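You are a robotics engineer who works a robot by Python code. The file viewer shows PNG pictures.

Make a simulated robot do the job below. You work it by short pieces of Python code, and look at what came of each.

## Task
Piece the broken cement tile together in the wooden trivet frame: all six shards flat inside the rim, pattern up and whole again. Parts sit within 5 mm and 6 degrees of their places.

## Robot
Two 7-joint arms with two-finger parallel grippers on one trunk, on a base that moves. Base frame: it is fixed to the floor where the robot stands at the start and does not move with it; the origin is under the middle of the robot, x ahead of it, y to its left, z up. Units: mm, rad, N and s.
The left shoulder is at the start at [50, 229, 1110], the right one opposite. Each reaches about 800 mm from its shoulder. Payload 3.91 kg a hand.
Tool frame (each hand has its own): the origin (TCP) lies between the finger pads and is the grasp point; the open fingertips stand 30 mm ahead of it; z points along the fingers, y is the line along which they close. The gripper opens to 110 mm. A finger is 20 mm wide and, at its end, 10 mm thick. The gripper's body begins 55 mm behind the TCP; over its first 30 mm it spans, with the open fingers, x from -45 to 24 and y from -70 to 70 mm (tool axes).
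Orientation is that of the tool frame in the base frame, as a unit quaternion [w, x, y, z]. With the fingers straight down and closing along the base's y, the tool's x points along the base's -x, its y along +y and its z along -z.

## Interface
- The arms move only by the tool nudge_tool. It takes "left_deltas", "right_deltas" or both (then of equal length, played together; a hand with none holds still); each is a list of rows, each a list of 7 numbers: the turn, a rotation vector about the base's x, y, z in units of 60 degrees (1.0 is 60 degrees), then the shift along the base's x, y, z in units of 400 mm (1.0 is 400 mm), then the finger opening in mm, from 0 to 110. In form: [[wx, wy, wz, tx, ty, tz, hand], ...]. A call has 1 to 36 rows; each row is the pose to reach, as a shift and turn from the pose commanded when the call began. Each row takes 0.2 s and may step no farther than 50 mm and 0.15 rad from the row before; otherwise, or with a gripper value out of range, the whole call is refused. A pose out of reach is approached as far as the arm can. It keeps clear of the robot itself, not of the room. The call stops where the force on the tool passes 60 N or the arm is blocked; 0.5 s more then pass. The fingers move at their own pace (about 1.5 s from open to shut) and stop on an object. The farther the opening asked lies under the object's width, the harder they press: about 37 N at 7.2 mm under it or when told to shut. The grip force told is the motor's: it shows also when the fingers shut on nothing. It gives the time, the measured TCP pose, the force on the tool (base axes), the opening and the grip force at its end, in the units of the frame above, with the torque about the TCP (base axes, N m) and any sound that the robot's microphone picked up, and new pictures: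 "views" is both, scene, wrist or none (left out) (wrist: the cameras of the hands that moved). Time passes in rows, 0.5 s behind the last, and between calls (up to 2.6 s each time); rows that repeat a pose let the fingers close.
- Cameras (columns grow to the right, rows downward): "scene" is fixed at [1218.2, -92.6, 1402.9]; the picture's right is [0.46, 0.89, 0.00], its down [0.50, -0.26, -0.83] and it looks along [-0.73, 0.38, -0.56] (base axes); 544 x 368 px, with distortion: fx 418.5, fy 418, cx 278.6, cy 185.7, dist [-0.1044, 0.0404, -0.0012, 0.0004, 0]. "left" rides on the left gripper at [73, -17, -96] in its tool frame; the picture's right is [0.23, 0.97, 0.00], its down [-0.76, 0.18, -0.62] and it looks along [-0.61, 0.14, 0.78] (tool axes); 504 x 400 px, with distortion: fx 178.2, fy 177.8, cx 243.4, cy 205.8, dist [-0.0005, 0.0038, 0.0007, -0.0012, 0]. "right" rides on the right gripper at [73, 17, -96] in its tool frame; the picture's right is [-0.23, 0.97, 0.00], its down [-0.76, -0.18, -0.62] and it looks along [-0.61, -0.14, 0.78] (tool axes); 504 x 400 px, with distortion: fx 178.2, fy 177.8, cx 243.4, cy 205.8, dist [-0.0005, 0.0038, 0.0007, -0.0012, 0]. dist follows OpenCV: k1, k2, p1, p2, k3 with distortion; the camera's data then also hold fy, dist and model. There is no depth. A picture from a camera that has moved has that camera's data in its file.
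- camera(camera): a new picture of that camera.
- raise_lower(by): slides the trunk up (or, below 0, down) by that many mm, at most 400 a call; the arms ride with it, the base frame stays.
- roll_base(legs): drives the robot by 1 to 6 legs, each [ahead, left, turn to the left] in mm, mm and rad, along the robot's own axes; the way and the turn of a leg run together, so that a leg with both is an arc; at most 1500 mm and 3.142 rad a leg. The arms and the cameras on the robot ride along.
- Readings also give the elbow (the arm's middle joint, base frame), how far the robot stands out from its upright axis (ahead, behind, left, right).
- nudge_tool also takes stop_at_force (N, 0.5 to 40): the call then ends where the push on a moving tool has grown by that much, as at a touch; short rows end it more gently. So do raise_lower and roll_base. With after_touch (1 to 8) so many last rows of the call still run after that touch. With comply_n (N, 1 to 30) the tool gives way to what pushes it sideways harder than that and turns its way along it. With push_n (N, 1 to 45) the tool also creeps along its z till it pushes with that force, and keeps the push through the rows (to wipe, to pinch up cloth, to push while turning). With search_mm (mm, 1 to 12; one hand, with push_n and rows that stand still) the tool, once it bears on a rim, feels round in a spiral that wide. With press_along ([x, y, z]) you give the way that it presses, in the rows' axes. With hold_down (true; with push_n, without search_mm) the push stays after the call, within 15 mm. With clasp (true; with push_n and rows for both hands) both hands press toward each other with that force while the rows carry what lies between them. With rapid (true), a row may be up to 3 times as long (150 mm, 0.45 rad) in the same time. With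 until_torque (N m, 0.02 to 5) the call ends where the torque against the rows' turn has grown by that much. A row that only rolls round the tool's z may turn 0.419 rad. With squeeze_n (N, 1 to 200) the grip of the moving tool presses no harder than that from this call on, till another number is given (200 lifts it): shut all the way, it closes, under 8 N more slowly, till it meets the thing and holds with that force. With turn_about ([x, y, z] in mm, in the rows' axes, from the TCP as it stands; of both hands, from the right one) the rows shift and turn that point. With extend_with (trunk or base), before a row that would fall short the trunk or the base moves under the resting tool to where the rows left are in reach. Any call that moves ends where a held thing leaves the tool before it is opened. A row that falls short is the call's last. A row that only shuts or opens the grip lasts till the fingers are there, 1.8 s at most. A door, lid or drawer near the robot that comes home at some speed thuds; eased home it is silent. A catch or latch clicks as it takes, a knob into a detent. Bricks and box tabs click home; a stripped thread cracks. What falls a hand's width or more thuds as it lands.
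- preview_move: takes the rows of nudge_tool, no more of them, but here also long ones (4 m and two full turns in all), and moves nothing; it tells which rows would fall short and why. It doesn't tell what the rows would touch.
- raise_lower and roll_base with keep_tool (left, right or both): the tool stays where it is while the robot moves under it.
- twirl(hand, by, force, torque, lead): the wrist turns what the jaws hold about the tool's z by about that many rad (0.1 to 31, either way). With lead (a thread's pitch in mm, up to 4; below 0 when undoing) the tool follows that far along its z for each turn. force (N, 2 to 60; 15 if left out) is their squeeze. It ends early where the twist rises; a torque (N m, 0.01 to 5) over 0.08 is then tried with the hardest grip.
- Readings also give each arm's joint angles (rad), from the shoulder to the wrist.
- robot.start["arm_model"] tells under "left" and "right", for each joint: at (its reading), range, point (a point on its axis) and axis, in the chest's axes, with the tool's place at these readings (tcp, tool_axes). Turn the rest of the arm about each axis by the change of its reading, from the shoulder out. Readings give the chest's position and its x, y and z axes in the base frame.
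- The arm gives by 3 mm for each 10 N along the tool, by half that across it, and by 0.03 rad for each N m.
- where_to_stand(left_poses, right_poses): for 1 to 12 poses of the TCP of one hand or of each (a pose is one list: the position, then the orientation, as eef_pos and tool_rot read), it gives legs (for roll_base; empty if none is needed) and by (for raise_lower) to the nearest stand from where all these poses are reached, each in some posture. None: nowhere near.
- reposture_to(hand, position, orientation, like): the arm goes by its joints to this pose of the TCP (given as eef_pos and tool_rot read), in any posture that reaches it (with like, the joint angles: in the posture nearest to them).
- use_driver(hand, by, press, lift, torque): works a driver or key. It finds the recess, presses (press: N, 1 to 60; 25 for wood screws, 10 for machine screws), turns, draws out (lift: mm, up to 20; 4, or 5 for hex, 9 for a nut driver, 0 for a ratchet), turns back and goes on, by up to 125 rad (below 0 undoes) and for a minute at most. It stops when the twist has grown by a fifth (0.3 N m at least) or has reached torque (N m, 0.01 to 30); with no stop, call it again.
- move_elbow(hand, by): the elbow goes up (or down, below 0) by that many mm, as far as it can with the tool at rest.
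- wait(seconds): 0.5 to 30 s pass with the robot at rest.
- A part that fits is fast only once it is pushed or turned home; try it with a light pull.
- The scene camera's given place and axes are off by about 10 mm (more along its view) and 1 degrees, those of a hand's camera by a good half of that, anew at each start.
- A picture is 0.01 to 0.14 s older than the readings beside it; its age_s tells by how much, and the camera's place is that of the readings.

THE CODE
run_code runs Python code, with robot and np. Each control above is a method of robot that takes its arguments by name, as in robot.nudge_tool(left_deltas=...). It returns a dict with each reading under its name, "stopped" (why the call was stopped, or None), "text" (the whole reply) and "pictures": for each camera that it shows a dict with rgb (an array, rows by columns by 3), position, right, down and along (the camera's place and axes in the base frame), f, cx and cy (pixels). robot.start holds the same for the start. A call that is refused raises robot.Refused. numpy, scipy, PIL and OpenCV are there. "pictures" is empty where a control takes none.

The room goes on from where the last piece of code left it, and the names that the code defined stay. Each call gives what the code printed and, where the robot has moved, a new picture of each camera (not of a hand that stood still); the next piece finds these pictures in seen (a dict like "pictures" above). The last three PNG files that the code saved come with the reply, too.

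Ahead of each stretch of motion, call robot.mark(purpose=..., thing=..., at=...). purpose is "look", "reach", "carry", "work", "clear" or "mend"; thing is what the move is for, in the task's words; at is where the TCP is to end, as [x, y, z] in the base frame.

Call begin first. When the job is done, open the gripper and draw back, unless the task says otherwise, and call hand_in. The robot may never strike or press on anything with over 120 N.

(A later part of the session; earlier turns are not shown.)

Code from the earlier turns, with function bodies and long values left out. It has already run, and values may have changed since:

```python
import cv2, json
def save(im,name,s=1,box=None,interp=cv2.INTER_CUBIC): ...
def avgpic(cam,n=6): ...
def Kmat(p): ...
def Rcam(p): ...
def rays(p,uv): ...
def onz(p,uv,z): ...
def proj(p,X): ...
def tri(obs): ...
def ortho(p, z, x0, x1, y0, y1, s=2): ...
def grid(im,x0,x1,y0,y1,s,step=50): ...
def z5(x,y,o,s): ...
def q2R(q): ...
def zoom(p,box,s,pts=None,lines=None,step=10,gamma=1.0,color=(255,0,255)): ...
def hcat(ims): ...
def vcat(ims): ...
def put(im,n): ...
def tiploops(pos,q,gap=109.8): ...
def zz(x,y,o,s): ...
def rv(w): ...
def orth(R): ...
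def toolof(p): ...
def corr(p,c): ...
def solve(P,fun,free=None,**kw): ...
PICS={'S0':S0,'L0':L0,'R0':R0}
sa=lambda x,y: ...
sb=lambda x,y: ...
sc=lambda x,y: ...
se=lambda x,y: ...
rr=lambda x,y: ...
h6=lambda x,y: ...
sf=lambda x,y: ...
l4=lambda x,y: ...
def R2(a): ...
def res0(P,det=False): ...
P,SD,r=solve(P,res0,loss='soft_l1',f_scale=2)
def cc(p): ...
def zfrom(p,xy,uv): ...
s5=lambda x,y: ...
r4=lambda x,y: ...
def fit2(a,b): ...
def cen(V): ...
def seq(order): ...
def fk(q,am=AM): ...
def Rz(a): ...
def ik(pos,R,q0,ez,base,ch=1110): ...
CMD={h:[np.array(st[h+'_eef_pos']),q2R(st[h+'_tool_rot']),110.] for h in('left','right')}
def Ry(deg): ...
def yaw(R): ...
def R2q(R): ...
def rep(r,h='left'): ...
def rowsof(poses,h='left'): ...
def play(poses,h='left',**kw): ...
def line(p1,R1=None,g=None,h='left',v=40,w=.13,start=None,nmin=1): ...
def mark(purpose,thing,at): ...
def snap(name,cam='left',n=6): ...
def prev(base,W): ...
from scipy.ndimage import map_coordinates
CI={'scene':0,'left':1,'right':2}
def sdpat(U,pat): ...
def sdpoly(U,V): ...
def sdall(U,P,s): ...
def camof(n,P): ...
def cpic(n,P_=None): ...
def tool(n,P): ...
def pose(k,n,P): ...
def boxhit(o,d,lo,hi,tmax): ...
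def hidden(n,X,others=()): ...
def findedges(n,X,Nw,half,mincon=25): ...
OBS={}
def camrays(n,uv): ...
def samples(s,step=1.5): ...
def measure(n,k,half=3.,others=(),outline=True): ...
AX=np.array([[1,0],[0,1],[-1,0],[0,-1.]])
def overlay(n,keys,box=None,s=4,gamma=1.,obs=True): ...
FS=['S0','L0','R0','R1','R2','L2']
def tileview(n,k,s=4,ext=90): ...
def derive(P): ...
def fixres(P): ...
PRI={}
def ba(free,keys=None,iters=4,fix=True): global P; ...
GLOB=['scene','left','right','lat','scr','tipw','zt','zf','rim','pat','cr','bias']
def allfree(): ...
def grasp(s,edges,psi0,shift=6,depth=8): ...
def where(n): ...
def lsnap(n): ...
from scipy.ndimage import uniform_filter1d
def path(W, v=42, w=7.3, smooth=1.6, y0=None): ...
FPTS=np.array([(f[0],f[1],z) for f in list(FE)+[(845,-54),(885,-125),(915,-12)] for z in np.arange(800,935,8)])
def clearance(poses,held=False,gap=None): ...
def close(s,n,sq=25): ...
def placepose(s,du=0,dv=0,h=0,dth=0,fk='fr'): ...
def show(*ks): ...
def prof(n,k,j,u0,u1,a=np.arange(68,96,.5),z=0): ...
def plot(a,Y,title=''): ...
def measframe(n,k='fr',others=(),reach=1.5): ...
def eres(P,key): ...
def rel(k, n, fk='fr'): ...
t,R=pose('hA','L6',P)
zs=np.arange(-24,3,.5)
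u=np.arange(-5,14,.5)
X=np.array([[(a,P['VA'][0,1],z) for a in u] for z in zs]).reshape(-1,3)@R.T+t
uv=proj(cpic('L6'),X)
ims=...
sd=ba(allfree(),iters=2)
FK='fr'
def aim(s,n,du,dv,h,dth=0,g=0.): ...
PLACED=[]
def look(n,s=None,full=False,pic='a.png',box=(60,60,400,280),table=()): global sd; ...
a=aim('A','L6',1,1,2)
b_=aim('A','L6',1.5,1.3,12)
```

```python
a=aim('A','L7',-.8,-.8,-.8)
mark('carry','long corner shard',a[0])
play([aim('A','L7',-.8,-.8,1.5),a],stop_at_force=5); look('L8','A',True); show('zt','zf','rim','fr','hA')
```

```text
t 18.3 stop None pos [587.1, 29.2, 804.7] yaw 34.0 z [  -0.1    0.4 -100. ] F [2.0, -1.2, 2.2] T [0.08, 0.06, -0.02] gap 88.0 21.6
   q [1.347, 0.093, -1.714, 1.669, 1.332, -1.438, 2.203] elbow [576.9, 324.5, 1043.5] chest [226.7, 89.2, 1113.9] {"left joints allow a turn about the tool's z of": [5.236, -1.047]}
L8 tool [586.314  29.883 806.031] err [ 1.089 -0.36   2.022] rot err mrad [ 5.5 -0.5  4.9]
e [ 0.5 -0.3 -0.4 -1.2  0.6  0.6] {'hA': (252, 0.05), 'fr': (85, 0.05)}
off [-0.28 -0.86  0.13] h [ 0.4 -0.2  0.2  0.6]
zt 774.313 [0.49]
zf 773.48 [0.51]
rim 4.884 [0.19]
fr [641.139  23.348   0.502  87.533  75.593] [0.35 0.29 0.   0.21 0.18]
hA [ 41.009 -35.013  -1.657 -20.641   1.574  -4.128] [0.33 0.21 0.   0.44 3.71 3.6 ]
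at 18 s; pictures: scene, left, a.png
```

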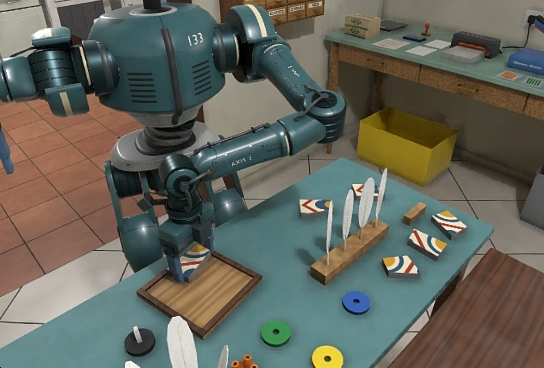

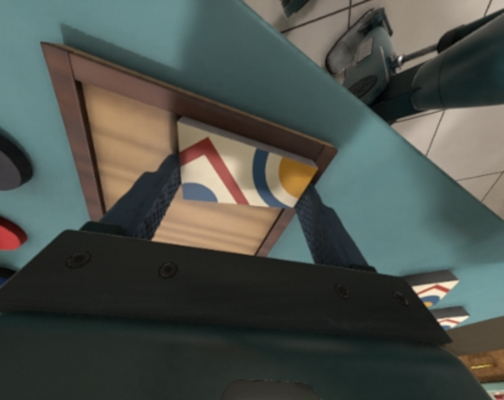

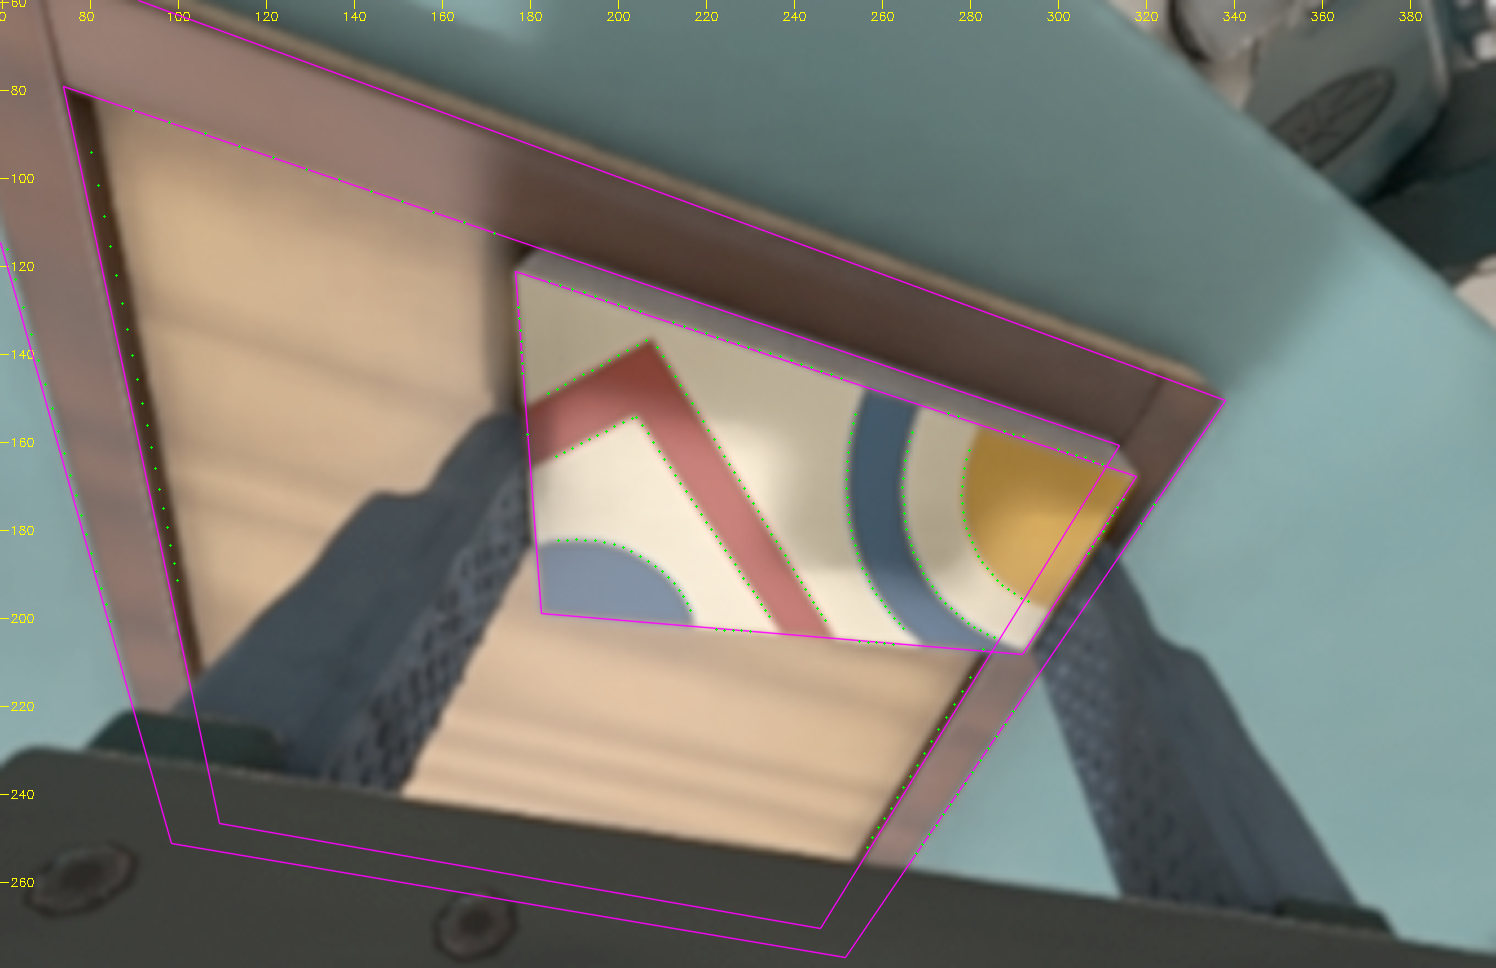

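```python
def setplaced(s,n):
    t,R=pose('h'+s,n,P); V=P['V'+s]; P['p'+s]=fit2(V,(np.c_[V,np.zeros(4)]@R.T+t)[:,:2]); PLACED.append(s)
def release(s,n,n2,g):
    setplaced(s,n); p,R,_=CMD['left']; play([(p,R,g)]); lsnap(n2); 
    look(n2,None,False); ba(['e'+n2,'p'+s],[k for k in OBS if k[0]==n2],fix=False); look(n2,None,True)
    for a in PLACED: print(a,rel('p'+a,n2,FK)[0].round(2))
p0=CMD['left'][0]
mark('clear','long corner shard',p0)
release('A','L8','L9',100)
g,psi,w=grasp('D',(1,3),-115,shift=4); print(g,psi,w)
ps=path([(*p0[:2],835,34,100,20),(680,190,1000,-50,74),(745,320,1015,-95,74),(*g[:2],1005,psi,74),(*g[:2],900,psi,74,35)])
print(len(ps),clearance(ps))
```

```text
t 19.3 stop None pos [586.8, 29.4, 804.7] yaw 34.0 z [  -0.6    0.6 -100. ] F [0.2, -0.4, -0.6] T [0.0, 0.01, 0.04] gap 99.9 0.3
   q [1.347, 0.093, -1.714, 1.667, 1.333, -1.44, 2.201] elbow [576.9, 324.5, 1043.5] chest [226.6, 89.4, 1113.8] {'left_mean force': [0.48, 0.03, 0.04], 'right_mean force': [-0.09, -0.2, -0.13], "left joints allow a turn about the tool's z of": [5.236, -1.047]}
L9 tool [587.569  30.147 805.548] err [ 2.343 -0.096  1.539] rot err mrad [ 6.3 -0.1  6.7]
e [-0.5 -0.7  0.2  1.7  3.3 -1.5] {'pA': (188, 0.13), 'fr': (81, 0.09)}
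e [-0.9 -0.5  0.1 -0.4  1.6 -0.2] {'pA': (188, 0.04), 'fr': (81, 0.05)}
A [-0.51 -1.56  0.14]
 edge 1 len 65.6 finger centre at 25.5
 edge 3 len 54.8 finger centre at 25.1
[776.239 404.726 796.528] -115.48814014965245 48.23497829309935
27 [183. 183. 183. 167. 144. 123. 104.  89.  80.  75.  60.  45.  35.  32.  31.  30.  31.  33.  38.  38.  40.  38.  47.  39.  36.  24.  17.]
at 19 s; pictures: scene, left, a.png
```

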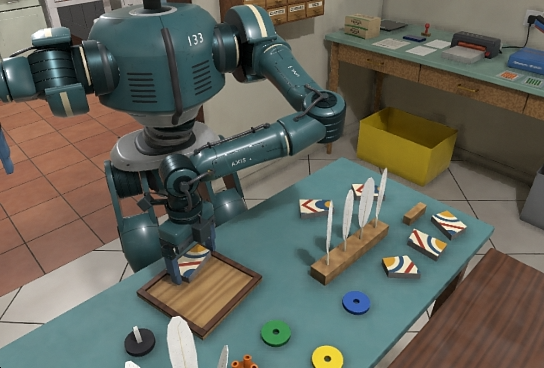

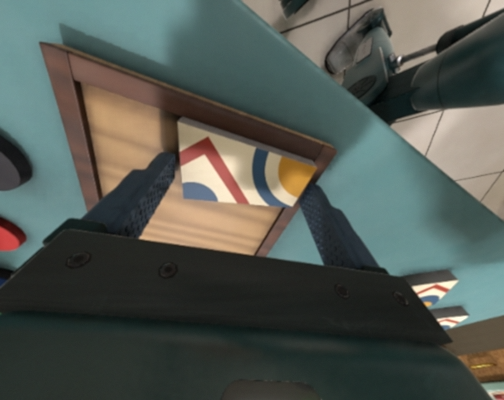

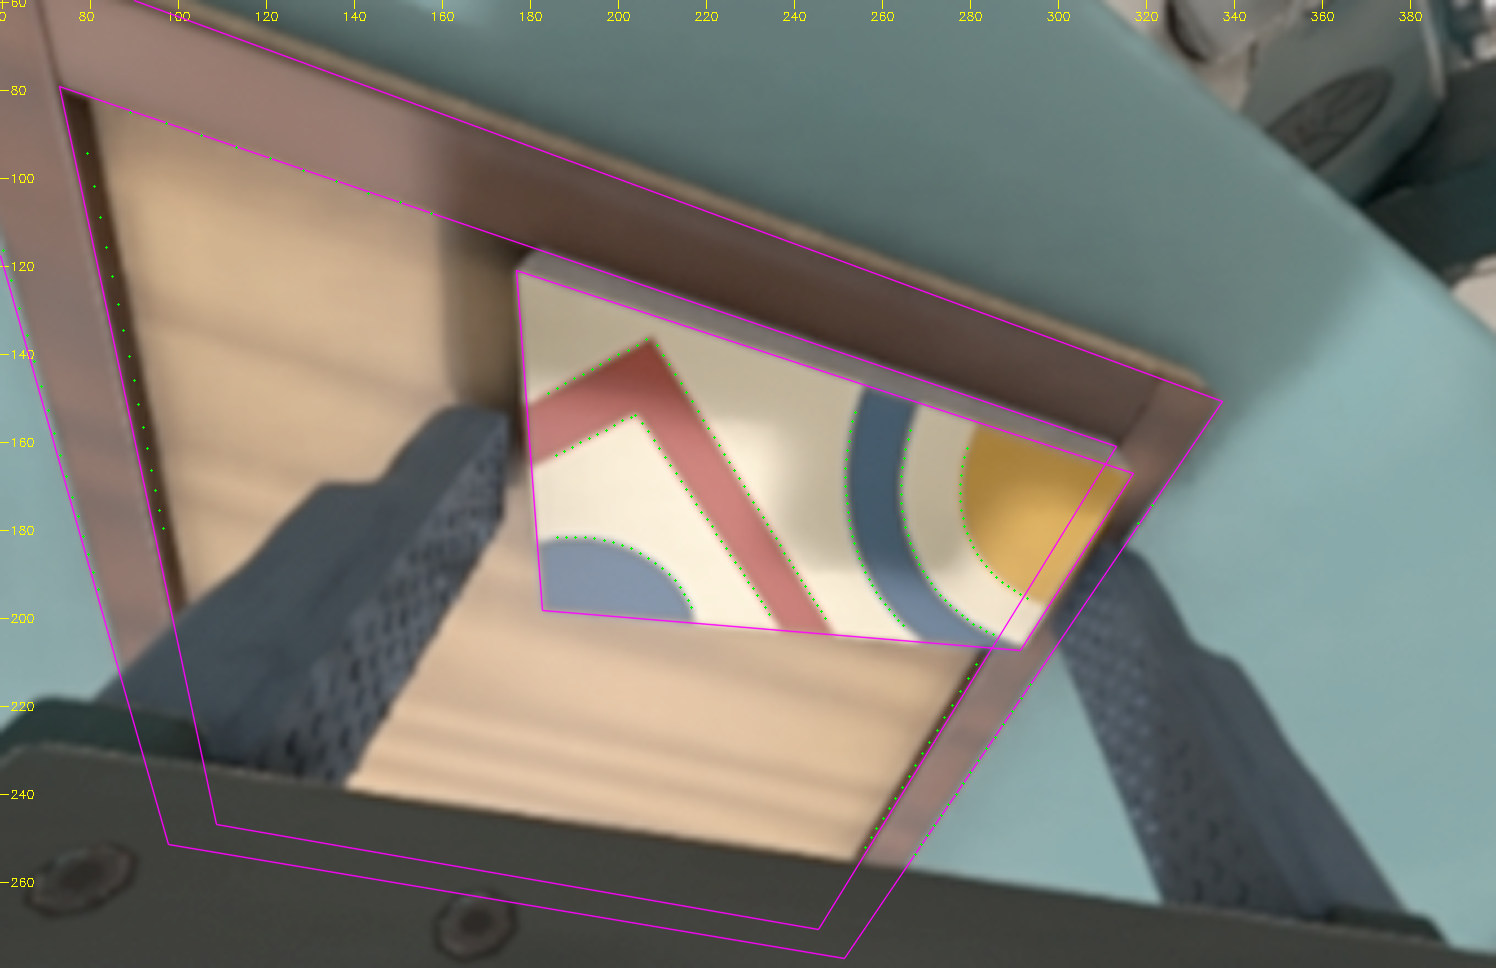

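```python
def clearance(poses,held=False,gap=None):
    o=[]
    for p,R,g in poses:
        g=gap or g; L=(FPTS-p)@R; m=1e9; y=max(62,g/2+22)
        for lo,hi in [([-24,-y,-110],[24,y,-45]),([-45,-20,-100],[0,20,-55]),([-42,-42,-235],[42,42,-100]),([30,-45,-135],[108,5,-80]),([-10,-g/2-18,-55],[10,g/2+18,30])]+([([-50,-50,20],[50,50,38])] if held else []):
            m=min(m,np.linalg.norm(np.maximum(np.maximum(lo-L,L-hi),0),axis=1).min())
        o.append(m-18)
    return np.round(o)
GLOB.append('th'); PRI['th']=(lambda P:np.array([(P['th']-16)/.5]),{'th'})
ps=path([(*p0[:2],835,34,100,20),(680,180,1000,-50,72),(755,320,1020,-95,72),(g[0]+8,g[1],1005,psi,72),(g[0]+4,g[1],885,psi,72,35)])
print(len(ps),clearance(ps),robot.preview_move(left_deltas=rowsof(ps))['text'])
mark('reach','small corner shard',ps[-1][0])
play(ps); look('L10',None,True,table='DEF',box=(0,0,504,330)); snap('S5','scene')
put(overlay('L10',['tD','tE','tF'],(0,0,504,300),3),'a.png');put(zoom(PICS['S5'],(250,0,520,300),4),'b.png')
```

```text
28 [185. 185. 187. 172. 155. 137. 120. 107.  97.  85.  71.  56.  45.  40.  36.  35.  34.  35.  39.  42.  42.  45.  49.  52.  43.  42.  30.  28.] every row is in reach
t 25.3 stop None pos [782.9, 405.7, 885.3] yaw -115.0 z [  -0.2   -0.1 -100. ] F [-1.0, 0.1, -1.4] T [-0.02, -0.03, 0.0] gap 72.3 0.0
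   q [1.463, 0.798, -1.517, 1.272, 1.506, -1.527, -1.532] elbow [507.2, 526.5, 1088.2] chest [227.9, 88.6, 1112.7] {"left joints allow a turn about the tool's z of": [1.396, -4.538]}
L10 tool [781.758 405.144 883.89 ] err [ 1.519  0.419 -1.11 ] rot err mrad [-0.8  1.8  5.2]
e [ 0.7 -0.   0.9  0.2 -0.5  0.4] {'tD': (187, 0.06), 'tE': (183, 0.05)}
at 25 s; pictures: scene, left, a.png, b.png
```

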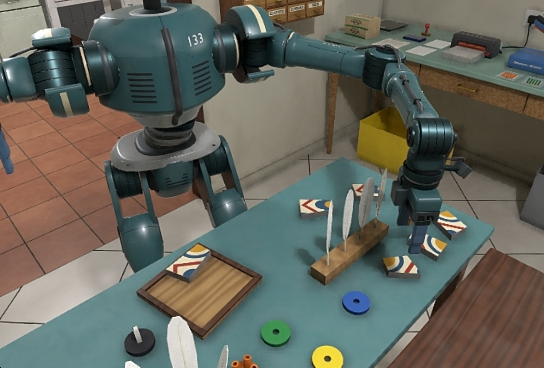

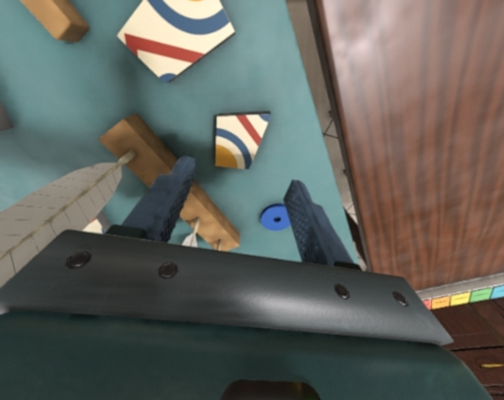

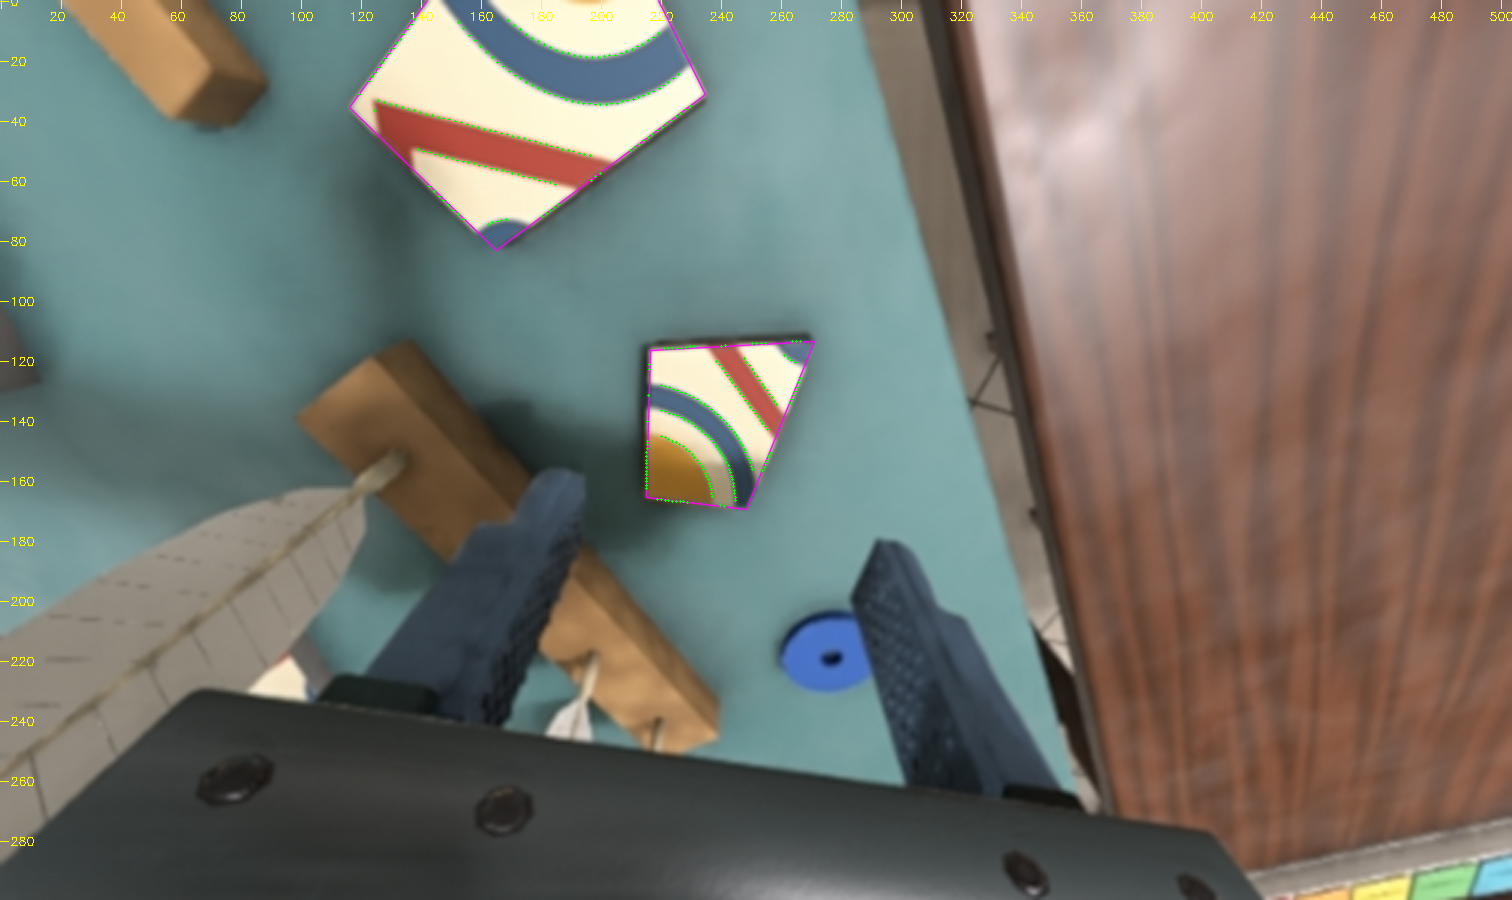

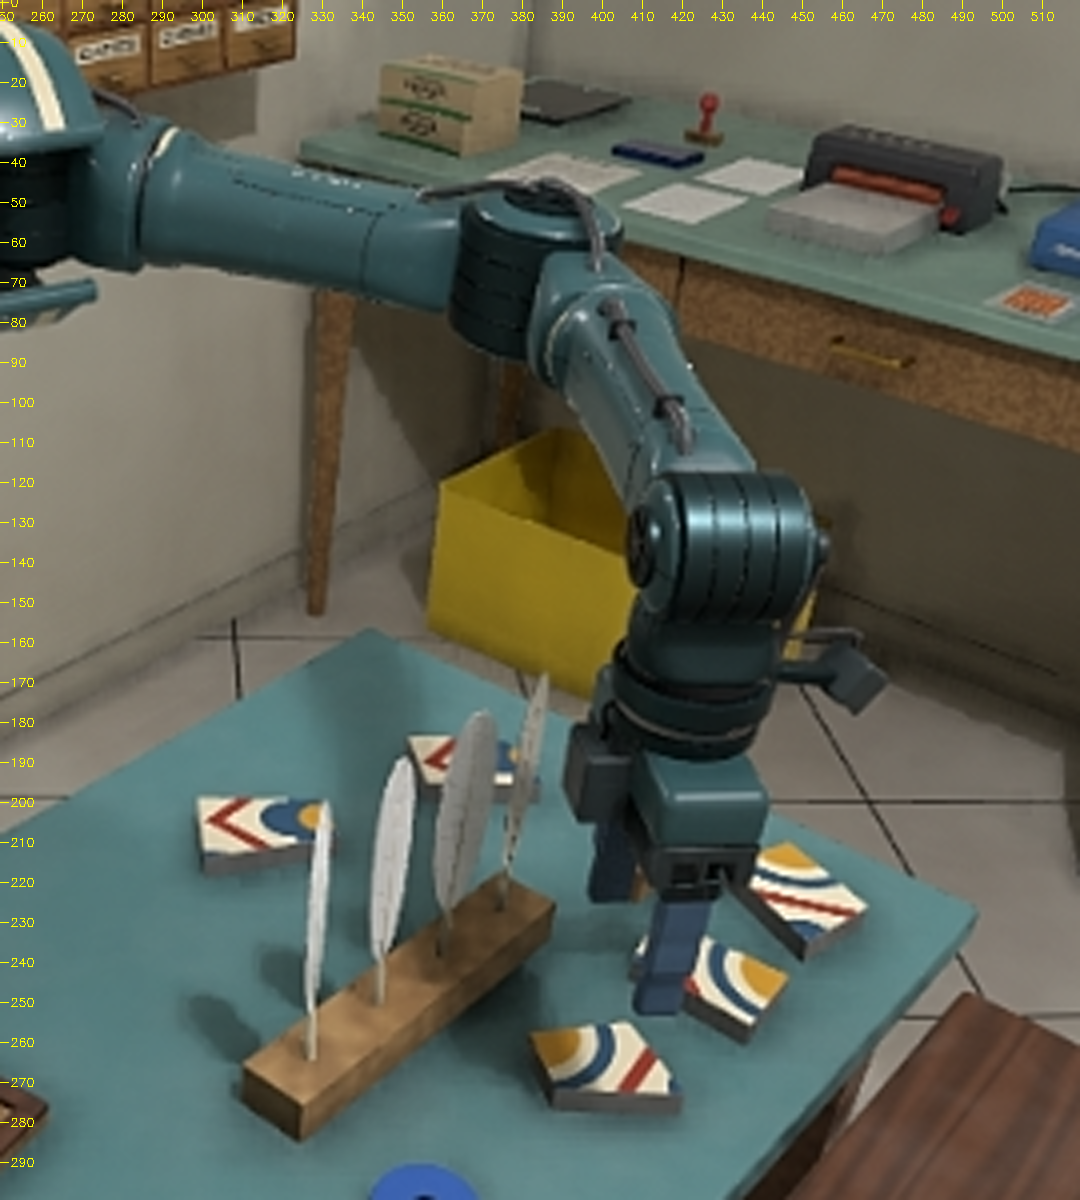

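```python
show('zt','zf','th','cr','fr','pat'); print(rel('pA','L9')[0])
def descend(s,edges,psi0,nh,n,name,shift=4,depth=8.5,table=None):
    g,psi,w=grasp(s,edges,psi0,shift,depth); t,R=tool(nh,P); c=PICS[nh]['cmd']; gap=CMD['left'][2]
    gc=g-(t-c[0])*[.8,.8,.3]; psi-=.3; print(g,psi,w)
    mark('reach',name,g)
    ps=path([(*gc[:2],gc[2]+25,psi,gap,32),(*gc,psi,gap,14)],smooth=1.2,y0=psi+(yaw(c[1])-psi+180)%360-180); print(clearance(ps))
    play(ps); look(n,None,False,table=table or s); put(overlay(n,['t'+s],(100,80,400,260),4),'a.png')
    t,R=tool(n,P); print('hand - grasp',t-g)
    return (n,'t'+s) in OBS and len(OBS[n,'t'+s]['I'])>100 and np.abs(eres(P,(n,'t'+s))).mean()<.3 and np.linalg.norm(t-g)<3
ok=descend('D',(1,3),-115,'L10','L11','small corner shard',table='DE'); print(ok)
if ok: sd=ba(allfree(),iters=2); close('D','L12')
```

```text
zt 774.536 [0.46]
zf 773.46 [0.48]
th 15.56 [0.32]
cr [  5.905  -0.174 -21.023   0.213  19.184  -0.075 -16.497  -0.222  30.894  -0.11    0.509   0.241] [0.07 0.   0.11 0.   0.45 0.01 0.68 0.02 0.25 0.   0.04 0.15]
fr [641.151  23.646   0.503  87.601  75.664] [0.31 0.26 0.   0.19 0.16]
pat [26.819 35.715 44.64  59.669 71.562 19.374 17.917 13.444 74.401] [0.2  0.21 0.21 0.12 0.13 0.08 0.06 0.05 0.2 ]
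[-0.515 -1.427  0.151]
 edge 1 len 66.0 finger centre at 25.6
 edge 3 len 54.8 finger centre at 24.8
[775.159 405.259 796.036] -115.29938138843822 48.6724020434138
[27. 20. 16. 16. 16.]
t 26.6 stop None pos [774.0, 405.2, 795.9] yaw -115.0 z [  -0.2   -0.1 -100. ] F [0.5, -0.7, 0.1] T [0.04, -0.01, 0.01] gap 72.3 0.1
   q [1.299, 0.78, -1.534, 1.239, 1.438, -1.363, -1.538] elbow [501.5, 519.9, 1051.4] chest [228.0, 88.5, 1112.7] {"left joints allow a turn about the tool's z of": [1.396, -4.538]}
L11 tool [773.055 404.722 795.485] err [-0.251 -0.226 -0.63 ] rot err mrad [-2.   2.2  2.4]
e [ 0.   0.7 -0.1 -0.4 -0.4  0.7] {'tD': (190, 0.07), 'tE': (89, 0.06)}
hand - grasp [-1.974  0.15  -0.588]
True
t 28.0 stop None pos [774.2, 405.1, 796.1] yaw -115.0 z [   0.    0. -100.] F [-0.1, 0.7, 0.1] T [0.02, 0.04, 0.01] gap 47.4 21.1
   q [1.299, 0.78, -1.534, 1.241, 1.438, -1.361, -1.538] elbow [501.5, 519.9, 1051.4] chest [227.9, 88.5, 1112.7] {'left_mean force': [0.01, 0.09, 0.0], 'right_mean force': [-0.31, -0.03, 0.15], "left joints allow a turn about the tool's z of": [1.396, -4.538]}
L12 tool [773.251 404.724 795.667] err [-0.055 -0.224 -0.447] rot err mrad [-2.   1.1  2.3]
in hand [-53.176  47.057   0.112 -21.076   0.099   2.304] -> [-53.283  44.558   0.123 -21.053  -0.332   4.514] [0.22 0.18 0.   0.26 8.06 7.03] 170 0.11107054811144729
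at 28 s; pictures: scene, left, a.png
```

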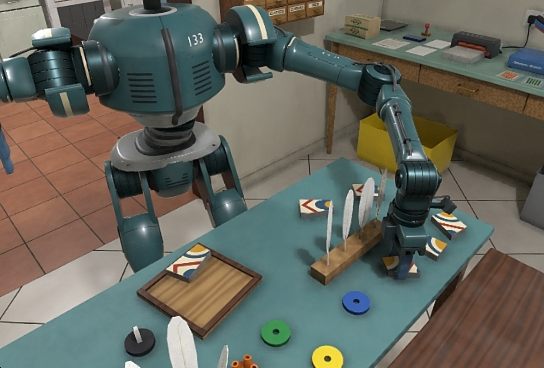

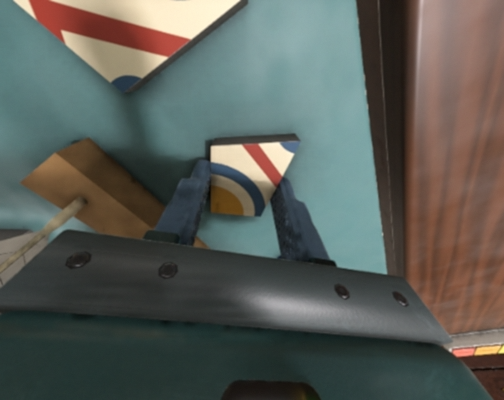

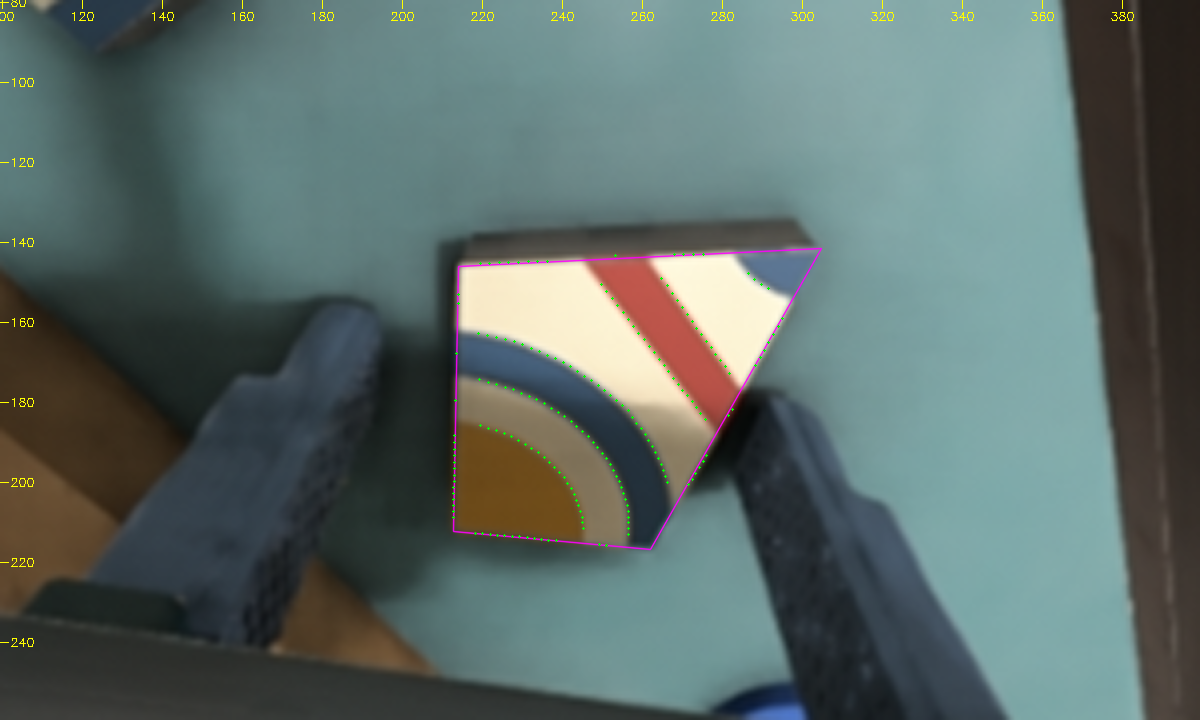

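```python
t,psi=placepose('D',-.7,7,22); print(t,psi)
p0=CMD['left'][0]; y0=yaw(CMD['left'][1])
ps=path([(p0[0]+3,p0[1],830,y0,0,22),(p0[0]+22,p0[1]-5,960,y0,0),(785,340,1020,y0+8,0),(720,170,1015,y0+28,0),(t[0],t[1],t[2]+30,psi-.3,0),(*t,psi-.3,0,18)])
print(len(ps),clearance(ps,True,48))
assert clearance(ps,True,48).min()>12
mark('carry','small corner shard',t)
play(ps); look('L13','D',False); print(rel('hD','L13')[2])
```

```text
[625.282 -38.441 827.244] -68.19944821542327
21 [ 11.   7.  11.  16.  22.  26.  25.  38.  34.  33.  33.  46.  63.  87. 116. 118. 121. 130. 136. 136. 136.]
Traceback (most recent call last):
  File "code32", line 6, in <module>
    assert clearance(ps,True,48).min()>12
           ^^^^^^^^^^^^^^^^^^^^^^^^^^^^^^
AssertionError
at 28 s; pictures: none, as the robot has not moved
```

```python
def clearance(poses,held=None,gap=None):
    o=[];hb=[]
    if held:
        v=P['h'+held]; V=(P['V'+held]@R2(v[2]).T+v[:2])*[-1,1]; hb=[(np.r_[V.min(0),20],np.r_[V.max(0),38])]
    for p,R,g in poses:
        g=gap or g; L=(FPTS-p)@R; m=1e9; y=max(62,g/2+22)
        for lo,hi in [([-24,-y,-110],[24,y,-45]),([-45,-20,-100],[0,20,-55]),([-38,-38,-235],[38,38,-100]),([30,-45,-135],[108,5,-80]),([-10,-g/2-18,-55],[10,g/2+18,30])]+hb:
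            m=min(m,np.linalg.norm(np.maximum(np.maximum(lo-L,L-hi),0),axis=1).min())
        o.append(m-18)
    return np.round(o)
print(clearance(ps,'D',48)); assert clearance(ps,'D',48).min()>12
mark('carry','small corner shard',t)
play(ps); look('L13','D',False); print(rel('hD','L13')[2])
```

```text
[ 22.  24.  27.  32.  52.  51.  47.  50.  36.  33.  35.  53.  71.  99. 122. 132. 127. 131. 136. 136. 136.]
t 32.7 stop None pos [625.5, -38.5, 826.6] yaw -68.7 z [   0.2    0.6 -100. ] F [0.9, -0.4, -0.9] T [-0.01, 0.01, -0.02] gap 47.4 21.0
   q [1.377, -0.138, -1.665, 1.309, 1.403, -1.463, 0.271] elbow [574.6, 251.8, 1054.3] chest [225.7, 87.5, 1114.5] {"left joints allow a turn about the tool's z of": [3.142, -2.793]}
L13 tool [627.178 -39.33  827.168] err [ 1.896 -0.889 -0.076] rot err mrad [ 3.9 -0.2 -3. ]
e [-0.9  0.4 -0.8 -1.1  1.2  1.7] {'hD': (126, 0.06), 'pA': (137, 0.03), 'fr': (87, 0.13)}
off [ 0.21  7.66 -0.37] h [20.9 20.9 21.4 21.3]
[[ 74.148 -66.639]
 [ 74.415 -25.726]
 [ 10.094 -11.318]
 [ 19.286 -66.281]]
at 33 s; pictures: scene, left, a.png
```

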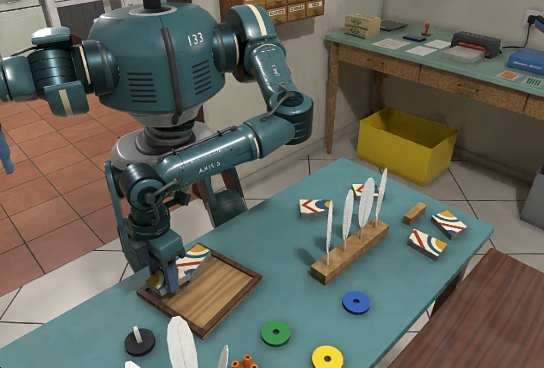

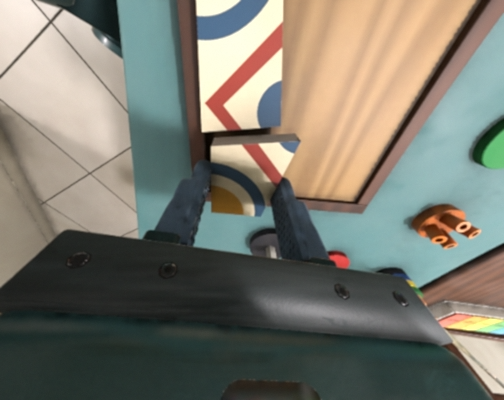

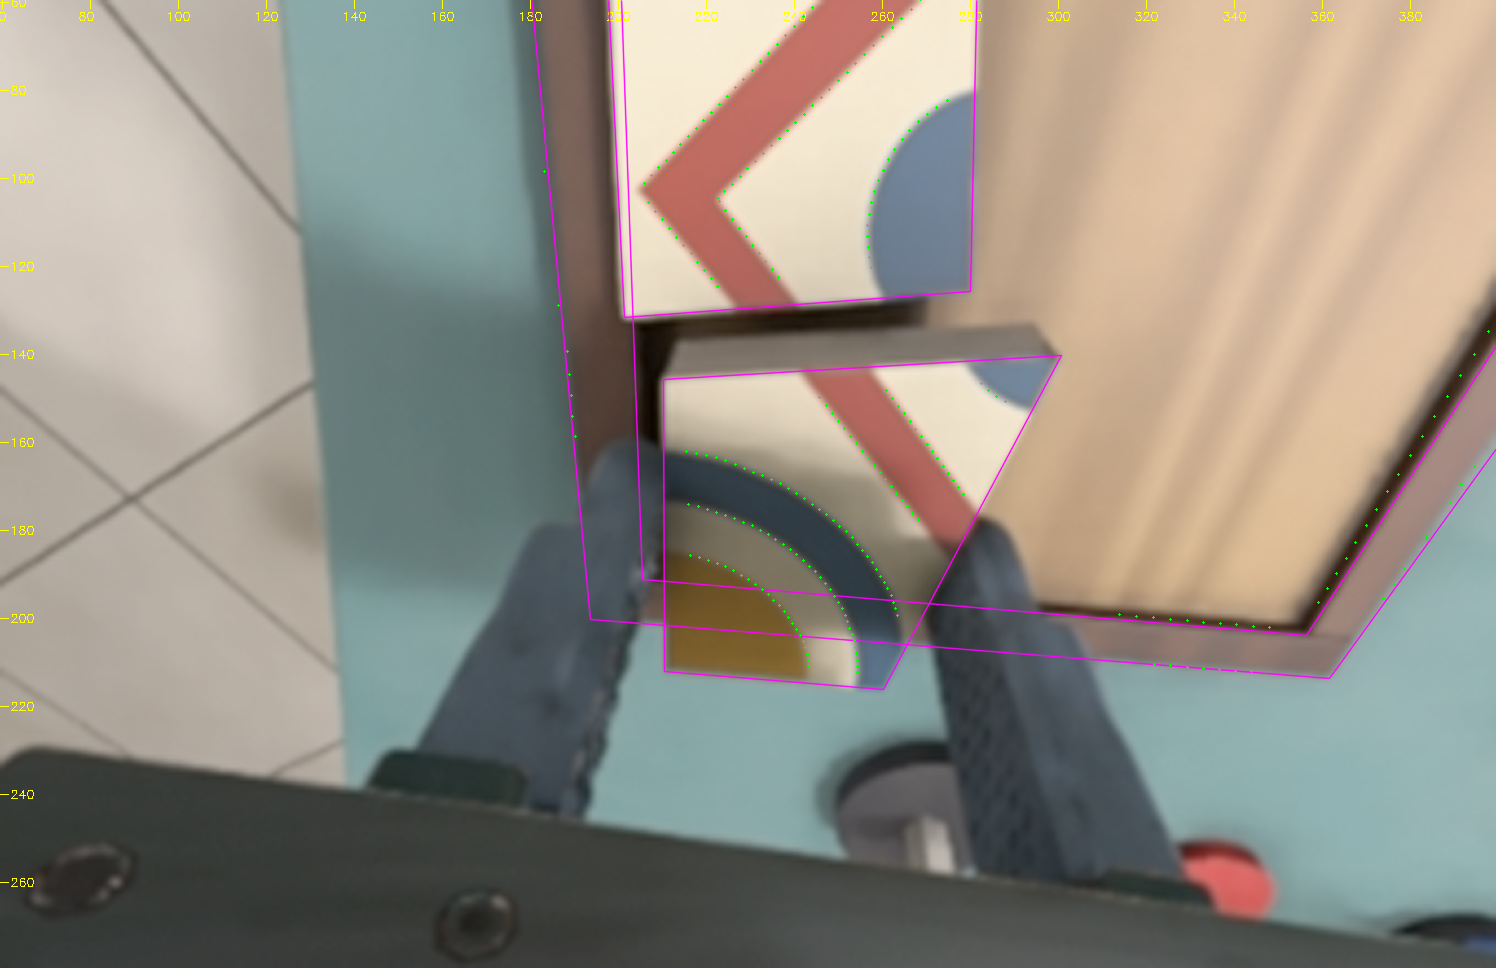

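```python
sd=ba(allfree(),iters=2); print(rel('hD','L13')[:2],rel('pA','L13')[0])
a=aim('D','L13',-.4,3,2.2)
mark('carry','small corner shard',a[0])
play([aim('D','L13',-.7,6,14),aim('D','L13',-.6,4.5,7),a],stop_at_force=6); look('L14','D',True)
```

```text
(array([ 0.291,  7.776, -0.408]), array([20.996, 21.047, 21.359, 21.247])) [-0.483 -1.391  0.131]
t 34.0 stop None pos [621.7, -41.0, 806.9] yaw -68.1 z [  -0.1    0.6 -100. ] F [-0.1, 0.0, -0.3] T [-0.01, -0.01, 0.02] gap 47.4 20.9
   q [1.342, -0.148, -1.688, 1.293, 1.375, -1.436, 0.283] elbow [572.9, 250.7, 1041.2] chest [225.8, 87.5, 1114.5] {"left joints allow a turn about the tool's z of": [3.316, -2.793]}
L14 tool [621.175 -41.39  807.491] err [ 0.377 -1.259 -0.791] rot err mrad [ 2.8  0.8 -2.1]
e [ 0.7  0.3 -0.2 -0.2 -0.5  1.1] {'hD': (126, 0.05), 'pA': (131, 0.02), 'fr': (84, 0.1)}
off [-0.16  3.1   0.04] h [1.9 2.  2.1 2. ]
at 34 s; pictures: scene, left, a.png
```

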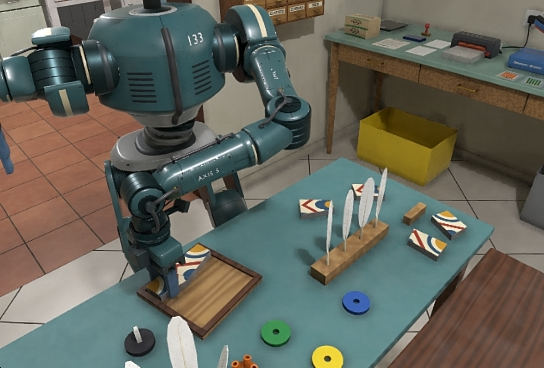

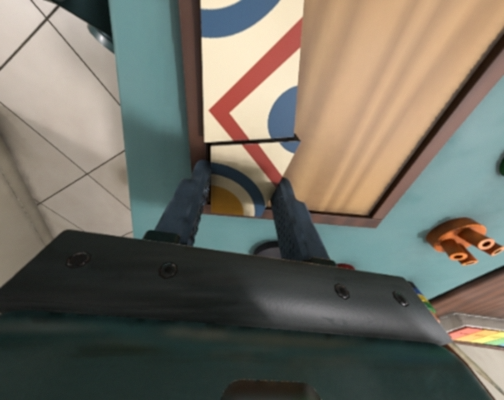

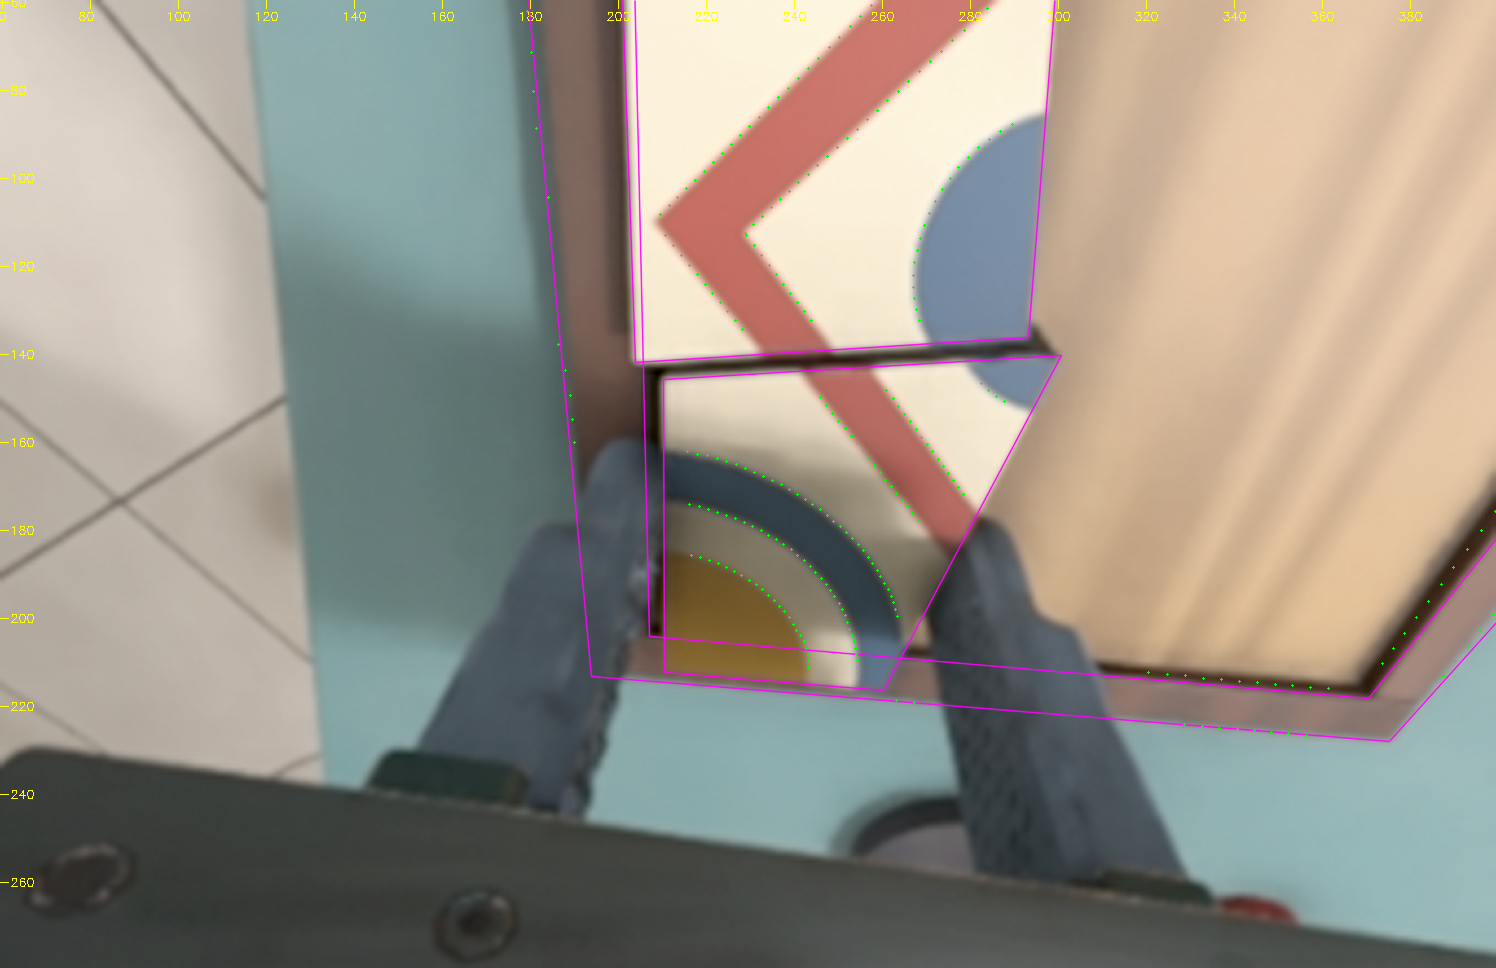

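```python
def seat(s,n,n2,n3,du,dv,name,gap):
    a=aim(s,n,du,dv,-.5); mark('carry',name,a[0])
    play([aim(s,n,du,dv,1.3),a],stop_at_force=6); look(n2,s,True)
    r,hs,U=rel('h'+s,n2,FK)
    if np.abs(r[:2]-[du,dv]).max()<.9 and abs(r[2])<.6 and hs.max()<1.5:
        mark('clear',name,a[0]); release(s,n2,n3,gap); return True
seat('D','L14','L15','L16',.7,-1.0,'small corner shard',60)
```

```text
t 34.6 stop None pos [617.4, -44.5, 806.3] yaw -68.1 z [  -0.1    0.6 -100. ] F [0.0, 0.8, 0.3] T [-0.03, 0.02, -0.02] gap 47.4 20.7
   q [1.337, -0.157, -1.689, 1.292, 1.372, -1.436, 0.29] elbow [571.4, 248.1, 1042.7] chest [225.7, 87.6, 1114.6] {"left joints allow a turn about the tool's z of": [3.316, -2.793]}
L15 tool [617.774 -44.315 805.923] err [ 0.159 -1.453  0.134] rot err mrad [ 4.7 -0.2 -1.4]
e [ 0.7  0.3 -0.  -0.9 -0.   0.4] {'hD': (126, 0.04), 'pA': (127, 0.03), 'fr': (81, 0.08)}
off [ 0.86 -1.11 -0.  ] h [0.5 0.7 0.8 0.6]
t 35.2 stop None pos [617.7, -44.4, 806.4] yaw -68.1 z [   0.6   -0.2 -100. ] F [1.3, 0.1, 2.7] T [-0.01, 0.07, 0.01] gap 59.4 0.0
   q [1.337, -0.152, -1.689, 1.3, 1.365, -1.431, 0.295] elbow [569.5, 249.6, 1038.4] chest [225.7, 87.6, 1114.6] {'left_mean force': [0.56, 0.47, 1.98], 'right_mean force': [0.19, 0.11, -0.18], "left joints allow a turn about the tool's z of": [3.316, -2.793]}
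L16 tool [618.143 -44.139 805.499] err [ 0.529 -1.277 -0.29 ] rot err mrad [-2.9 -5.1 -1.4]
e [ 0.7  0.1  0.9 -0.6  0.2 -0.4] {'pA': (124, 0.05), 'pD': (129, 0.11), 'fr': (80, 0.15)}
e [ 0.5  0.1  0.4 -0.2 -0.9  0.4] {'pA': (124, 0.03), 'pD': (128, 0.04), 'fr': (81, 0.08)}
A [-0.47 -1.12  0.07]
D [ 0.79 -0.51 -0.54]
at 35 s; pictures: scene, left, a.png
```

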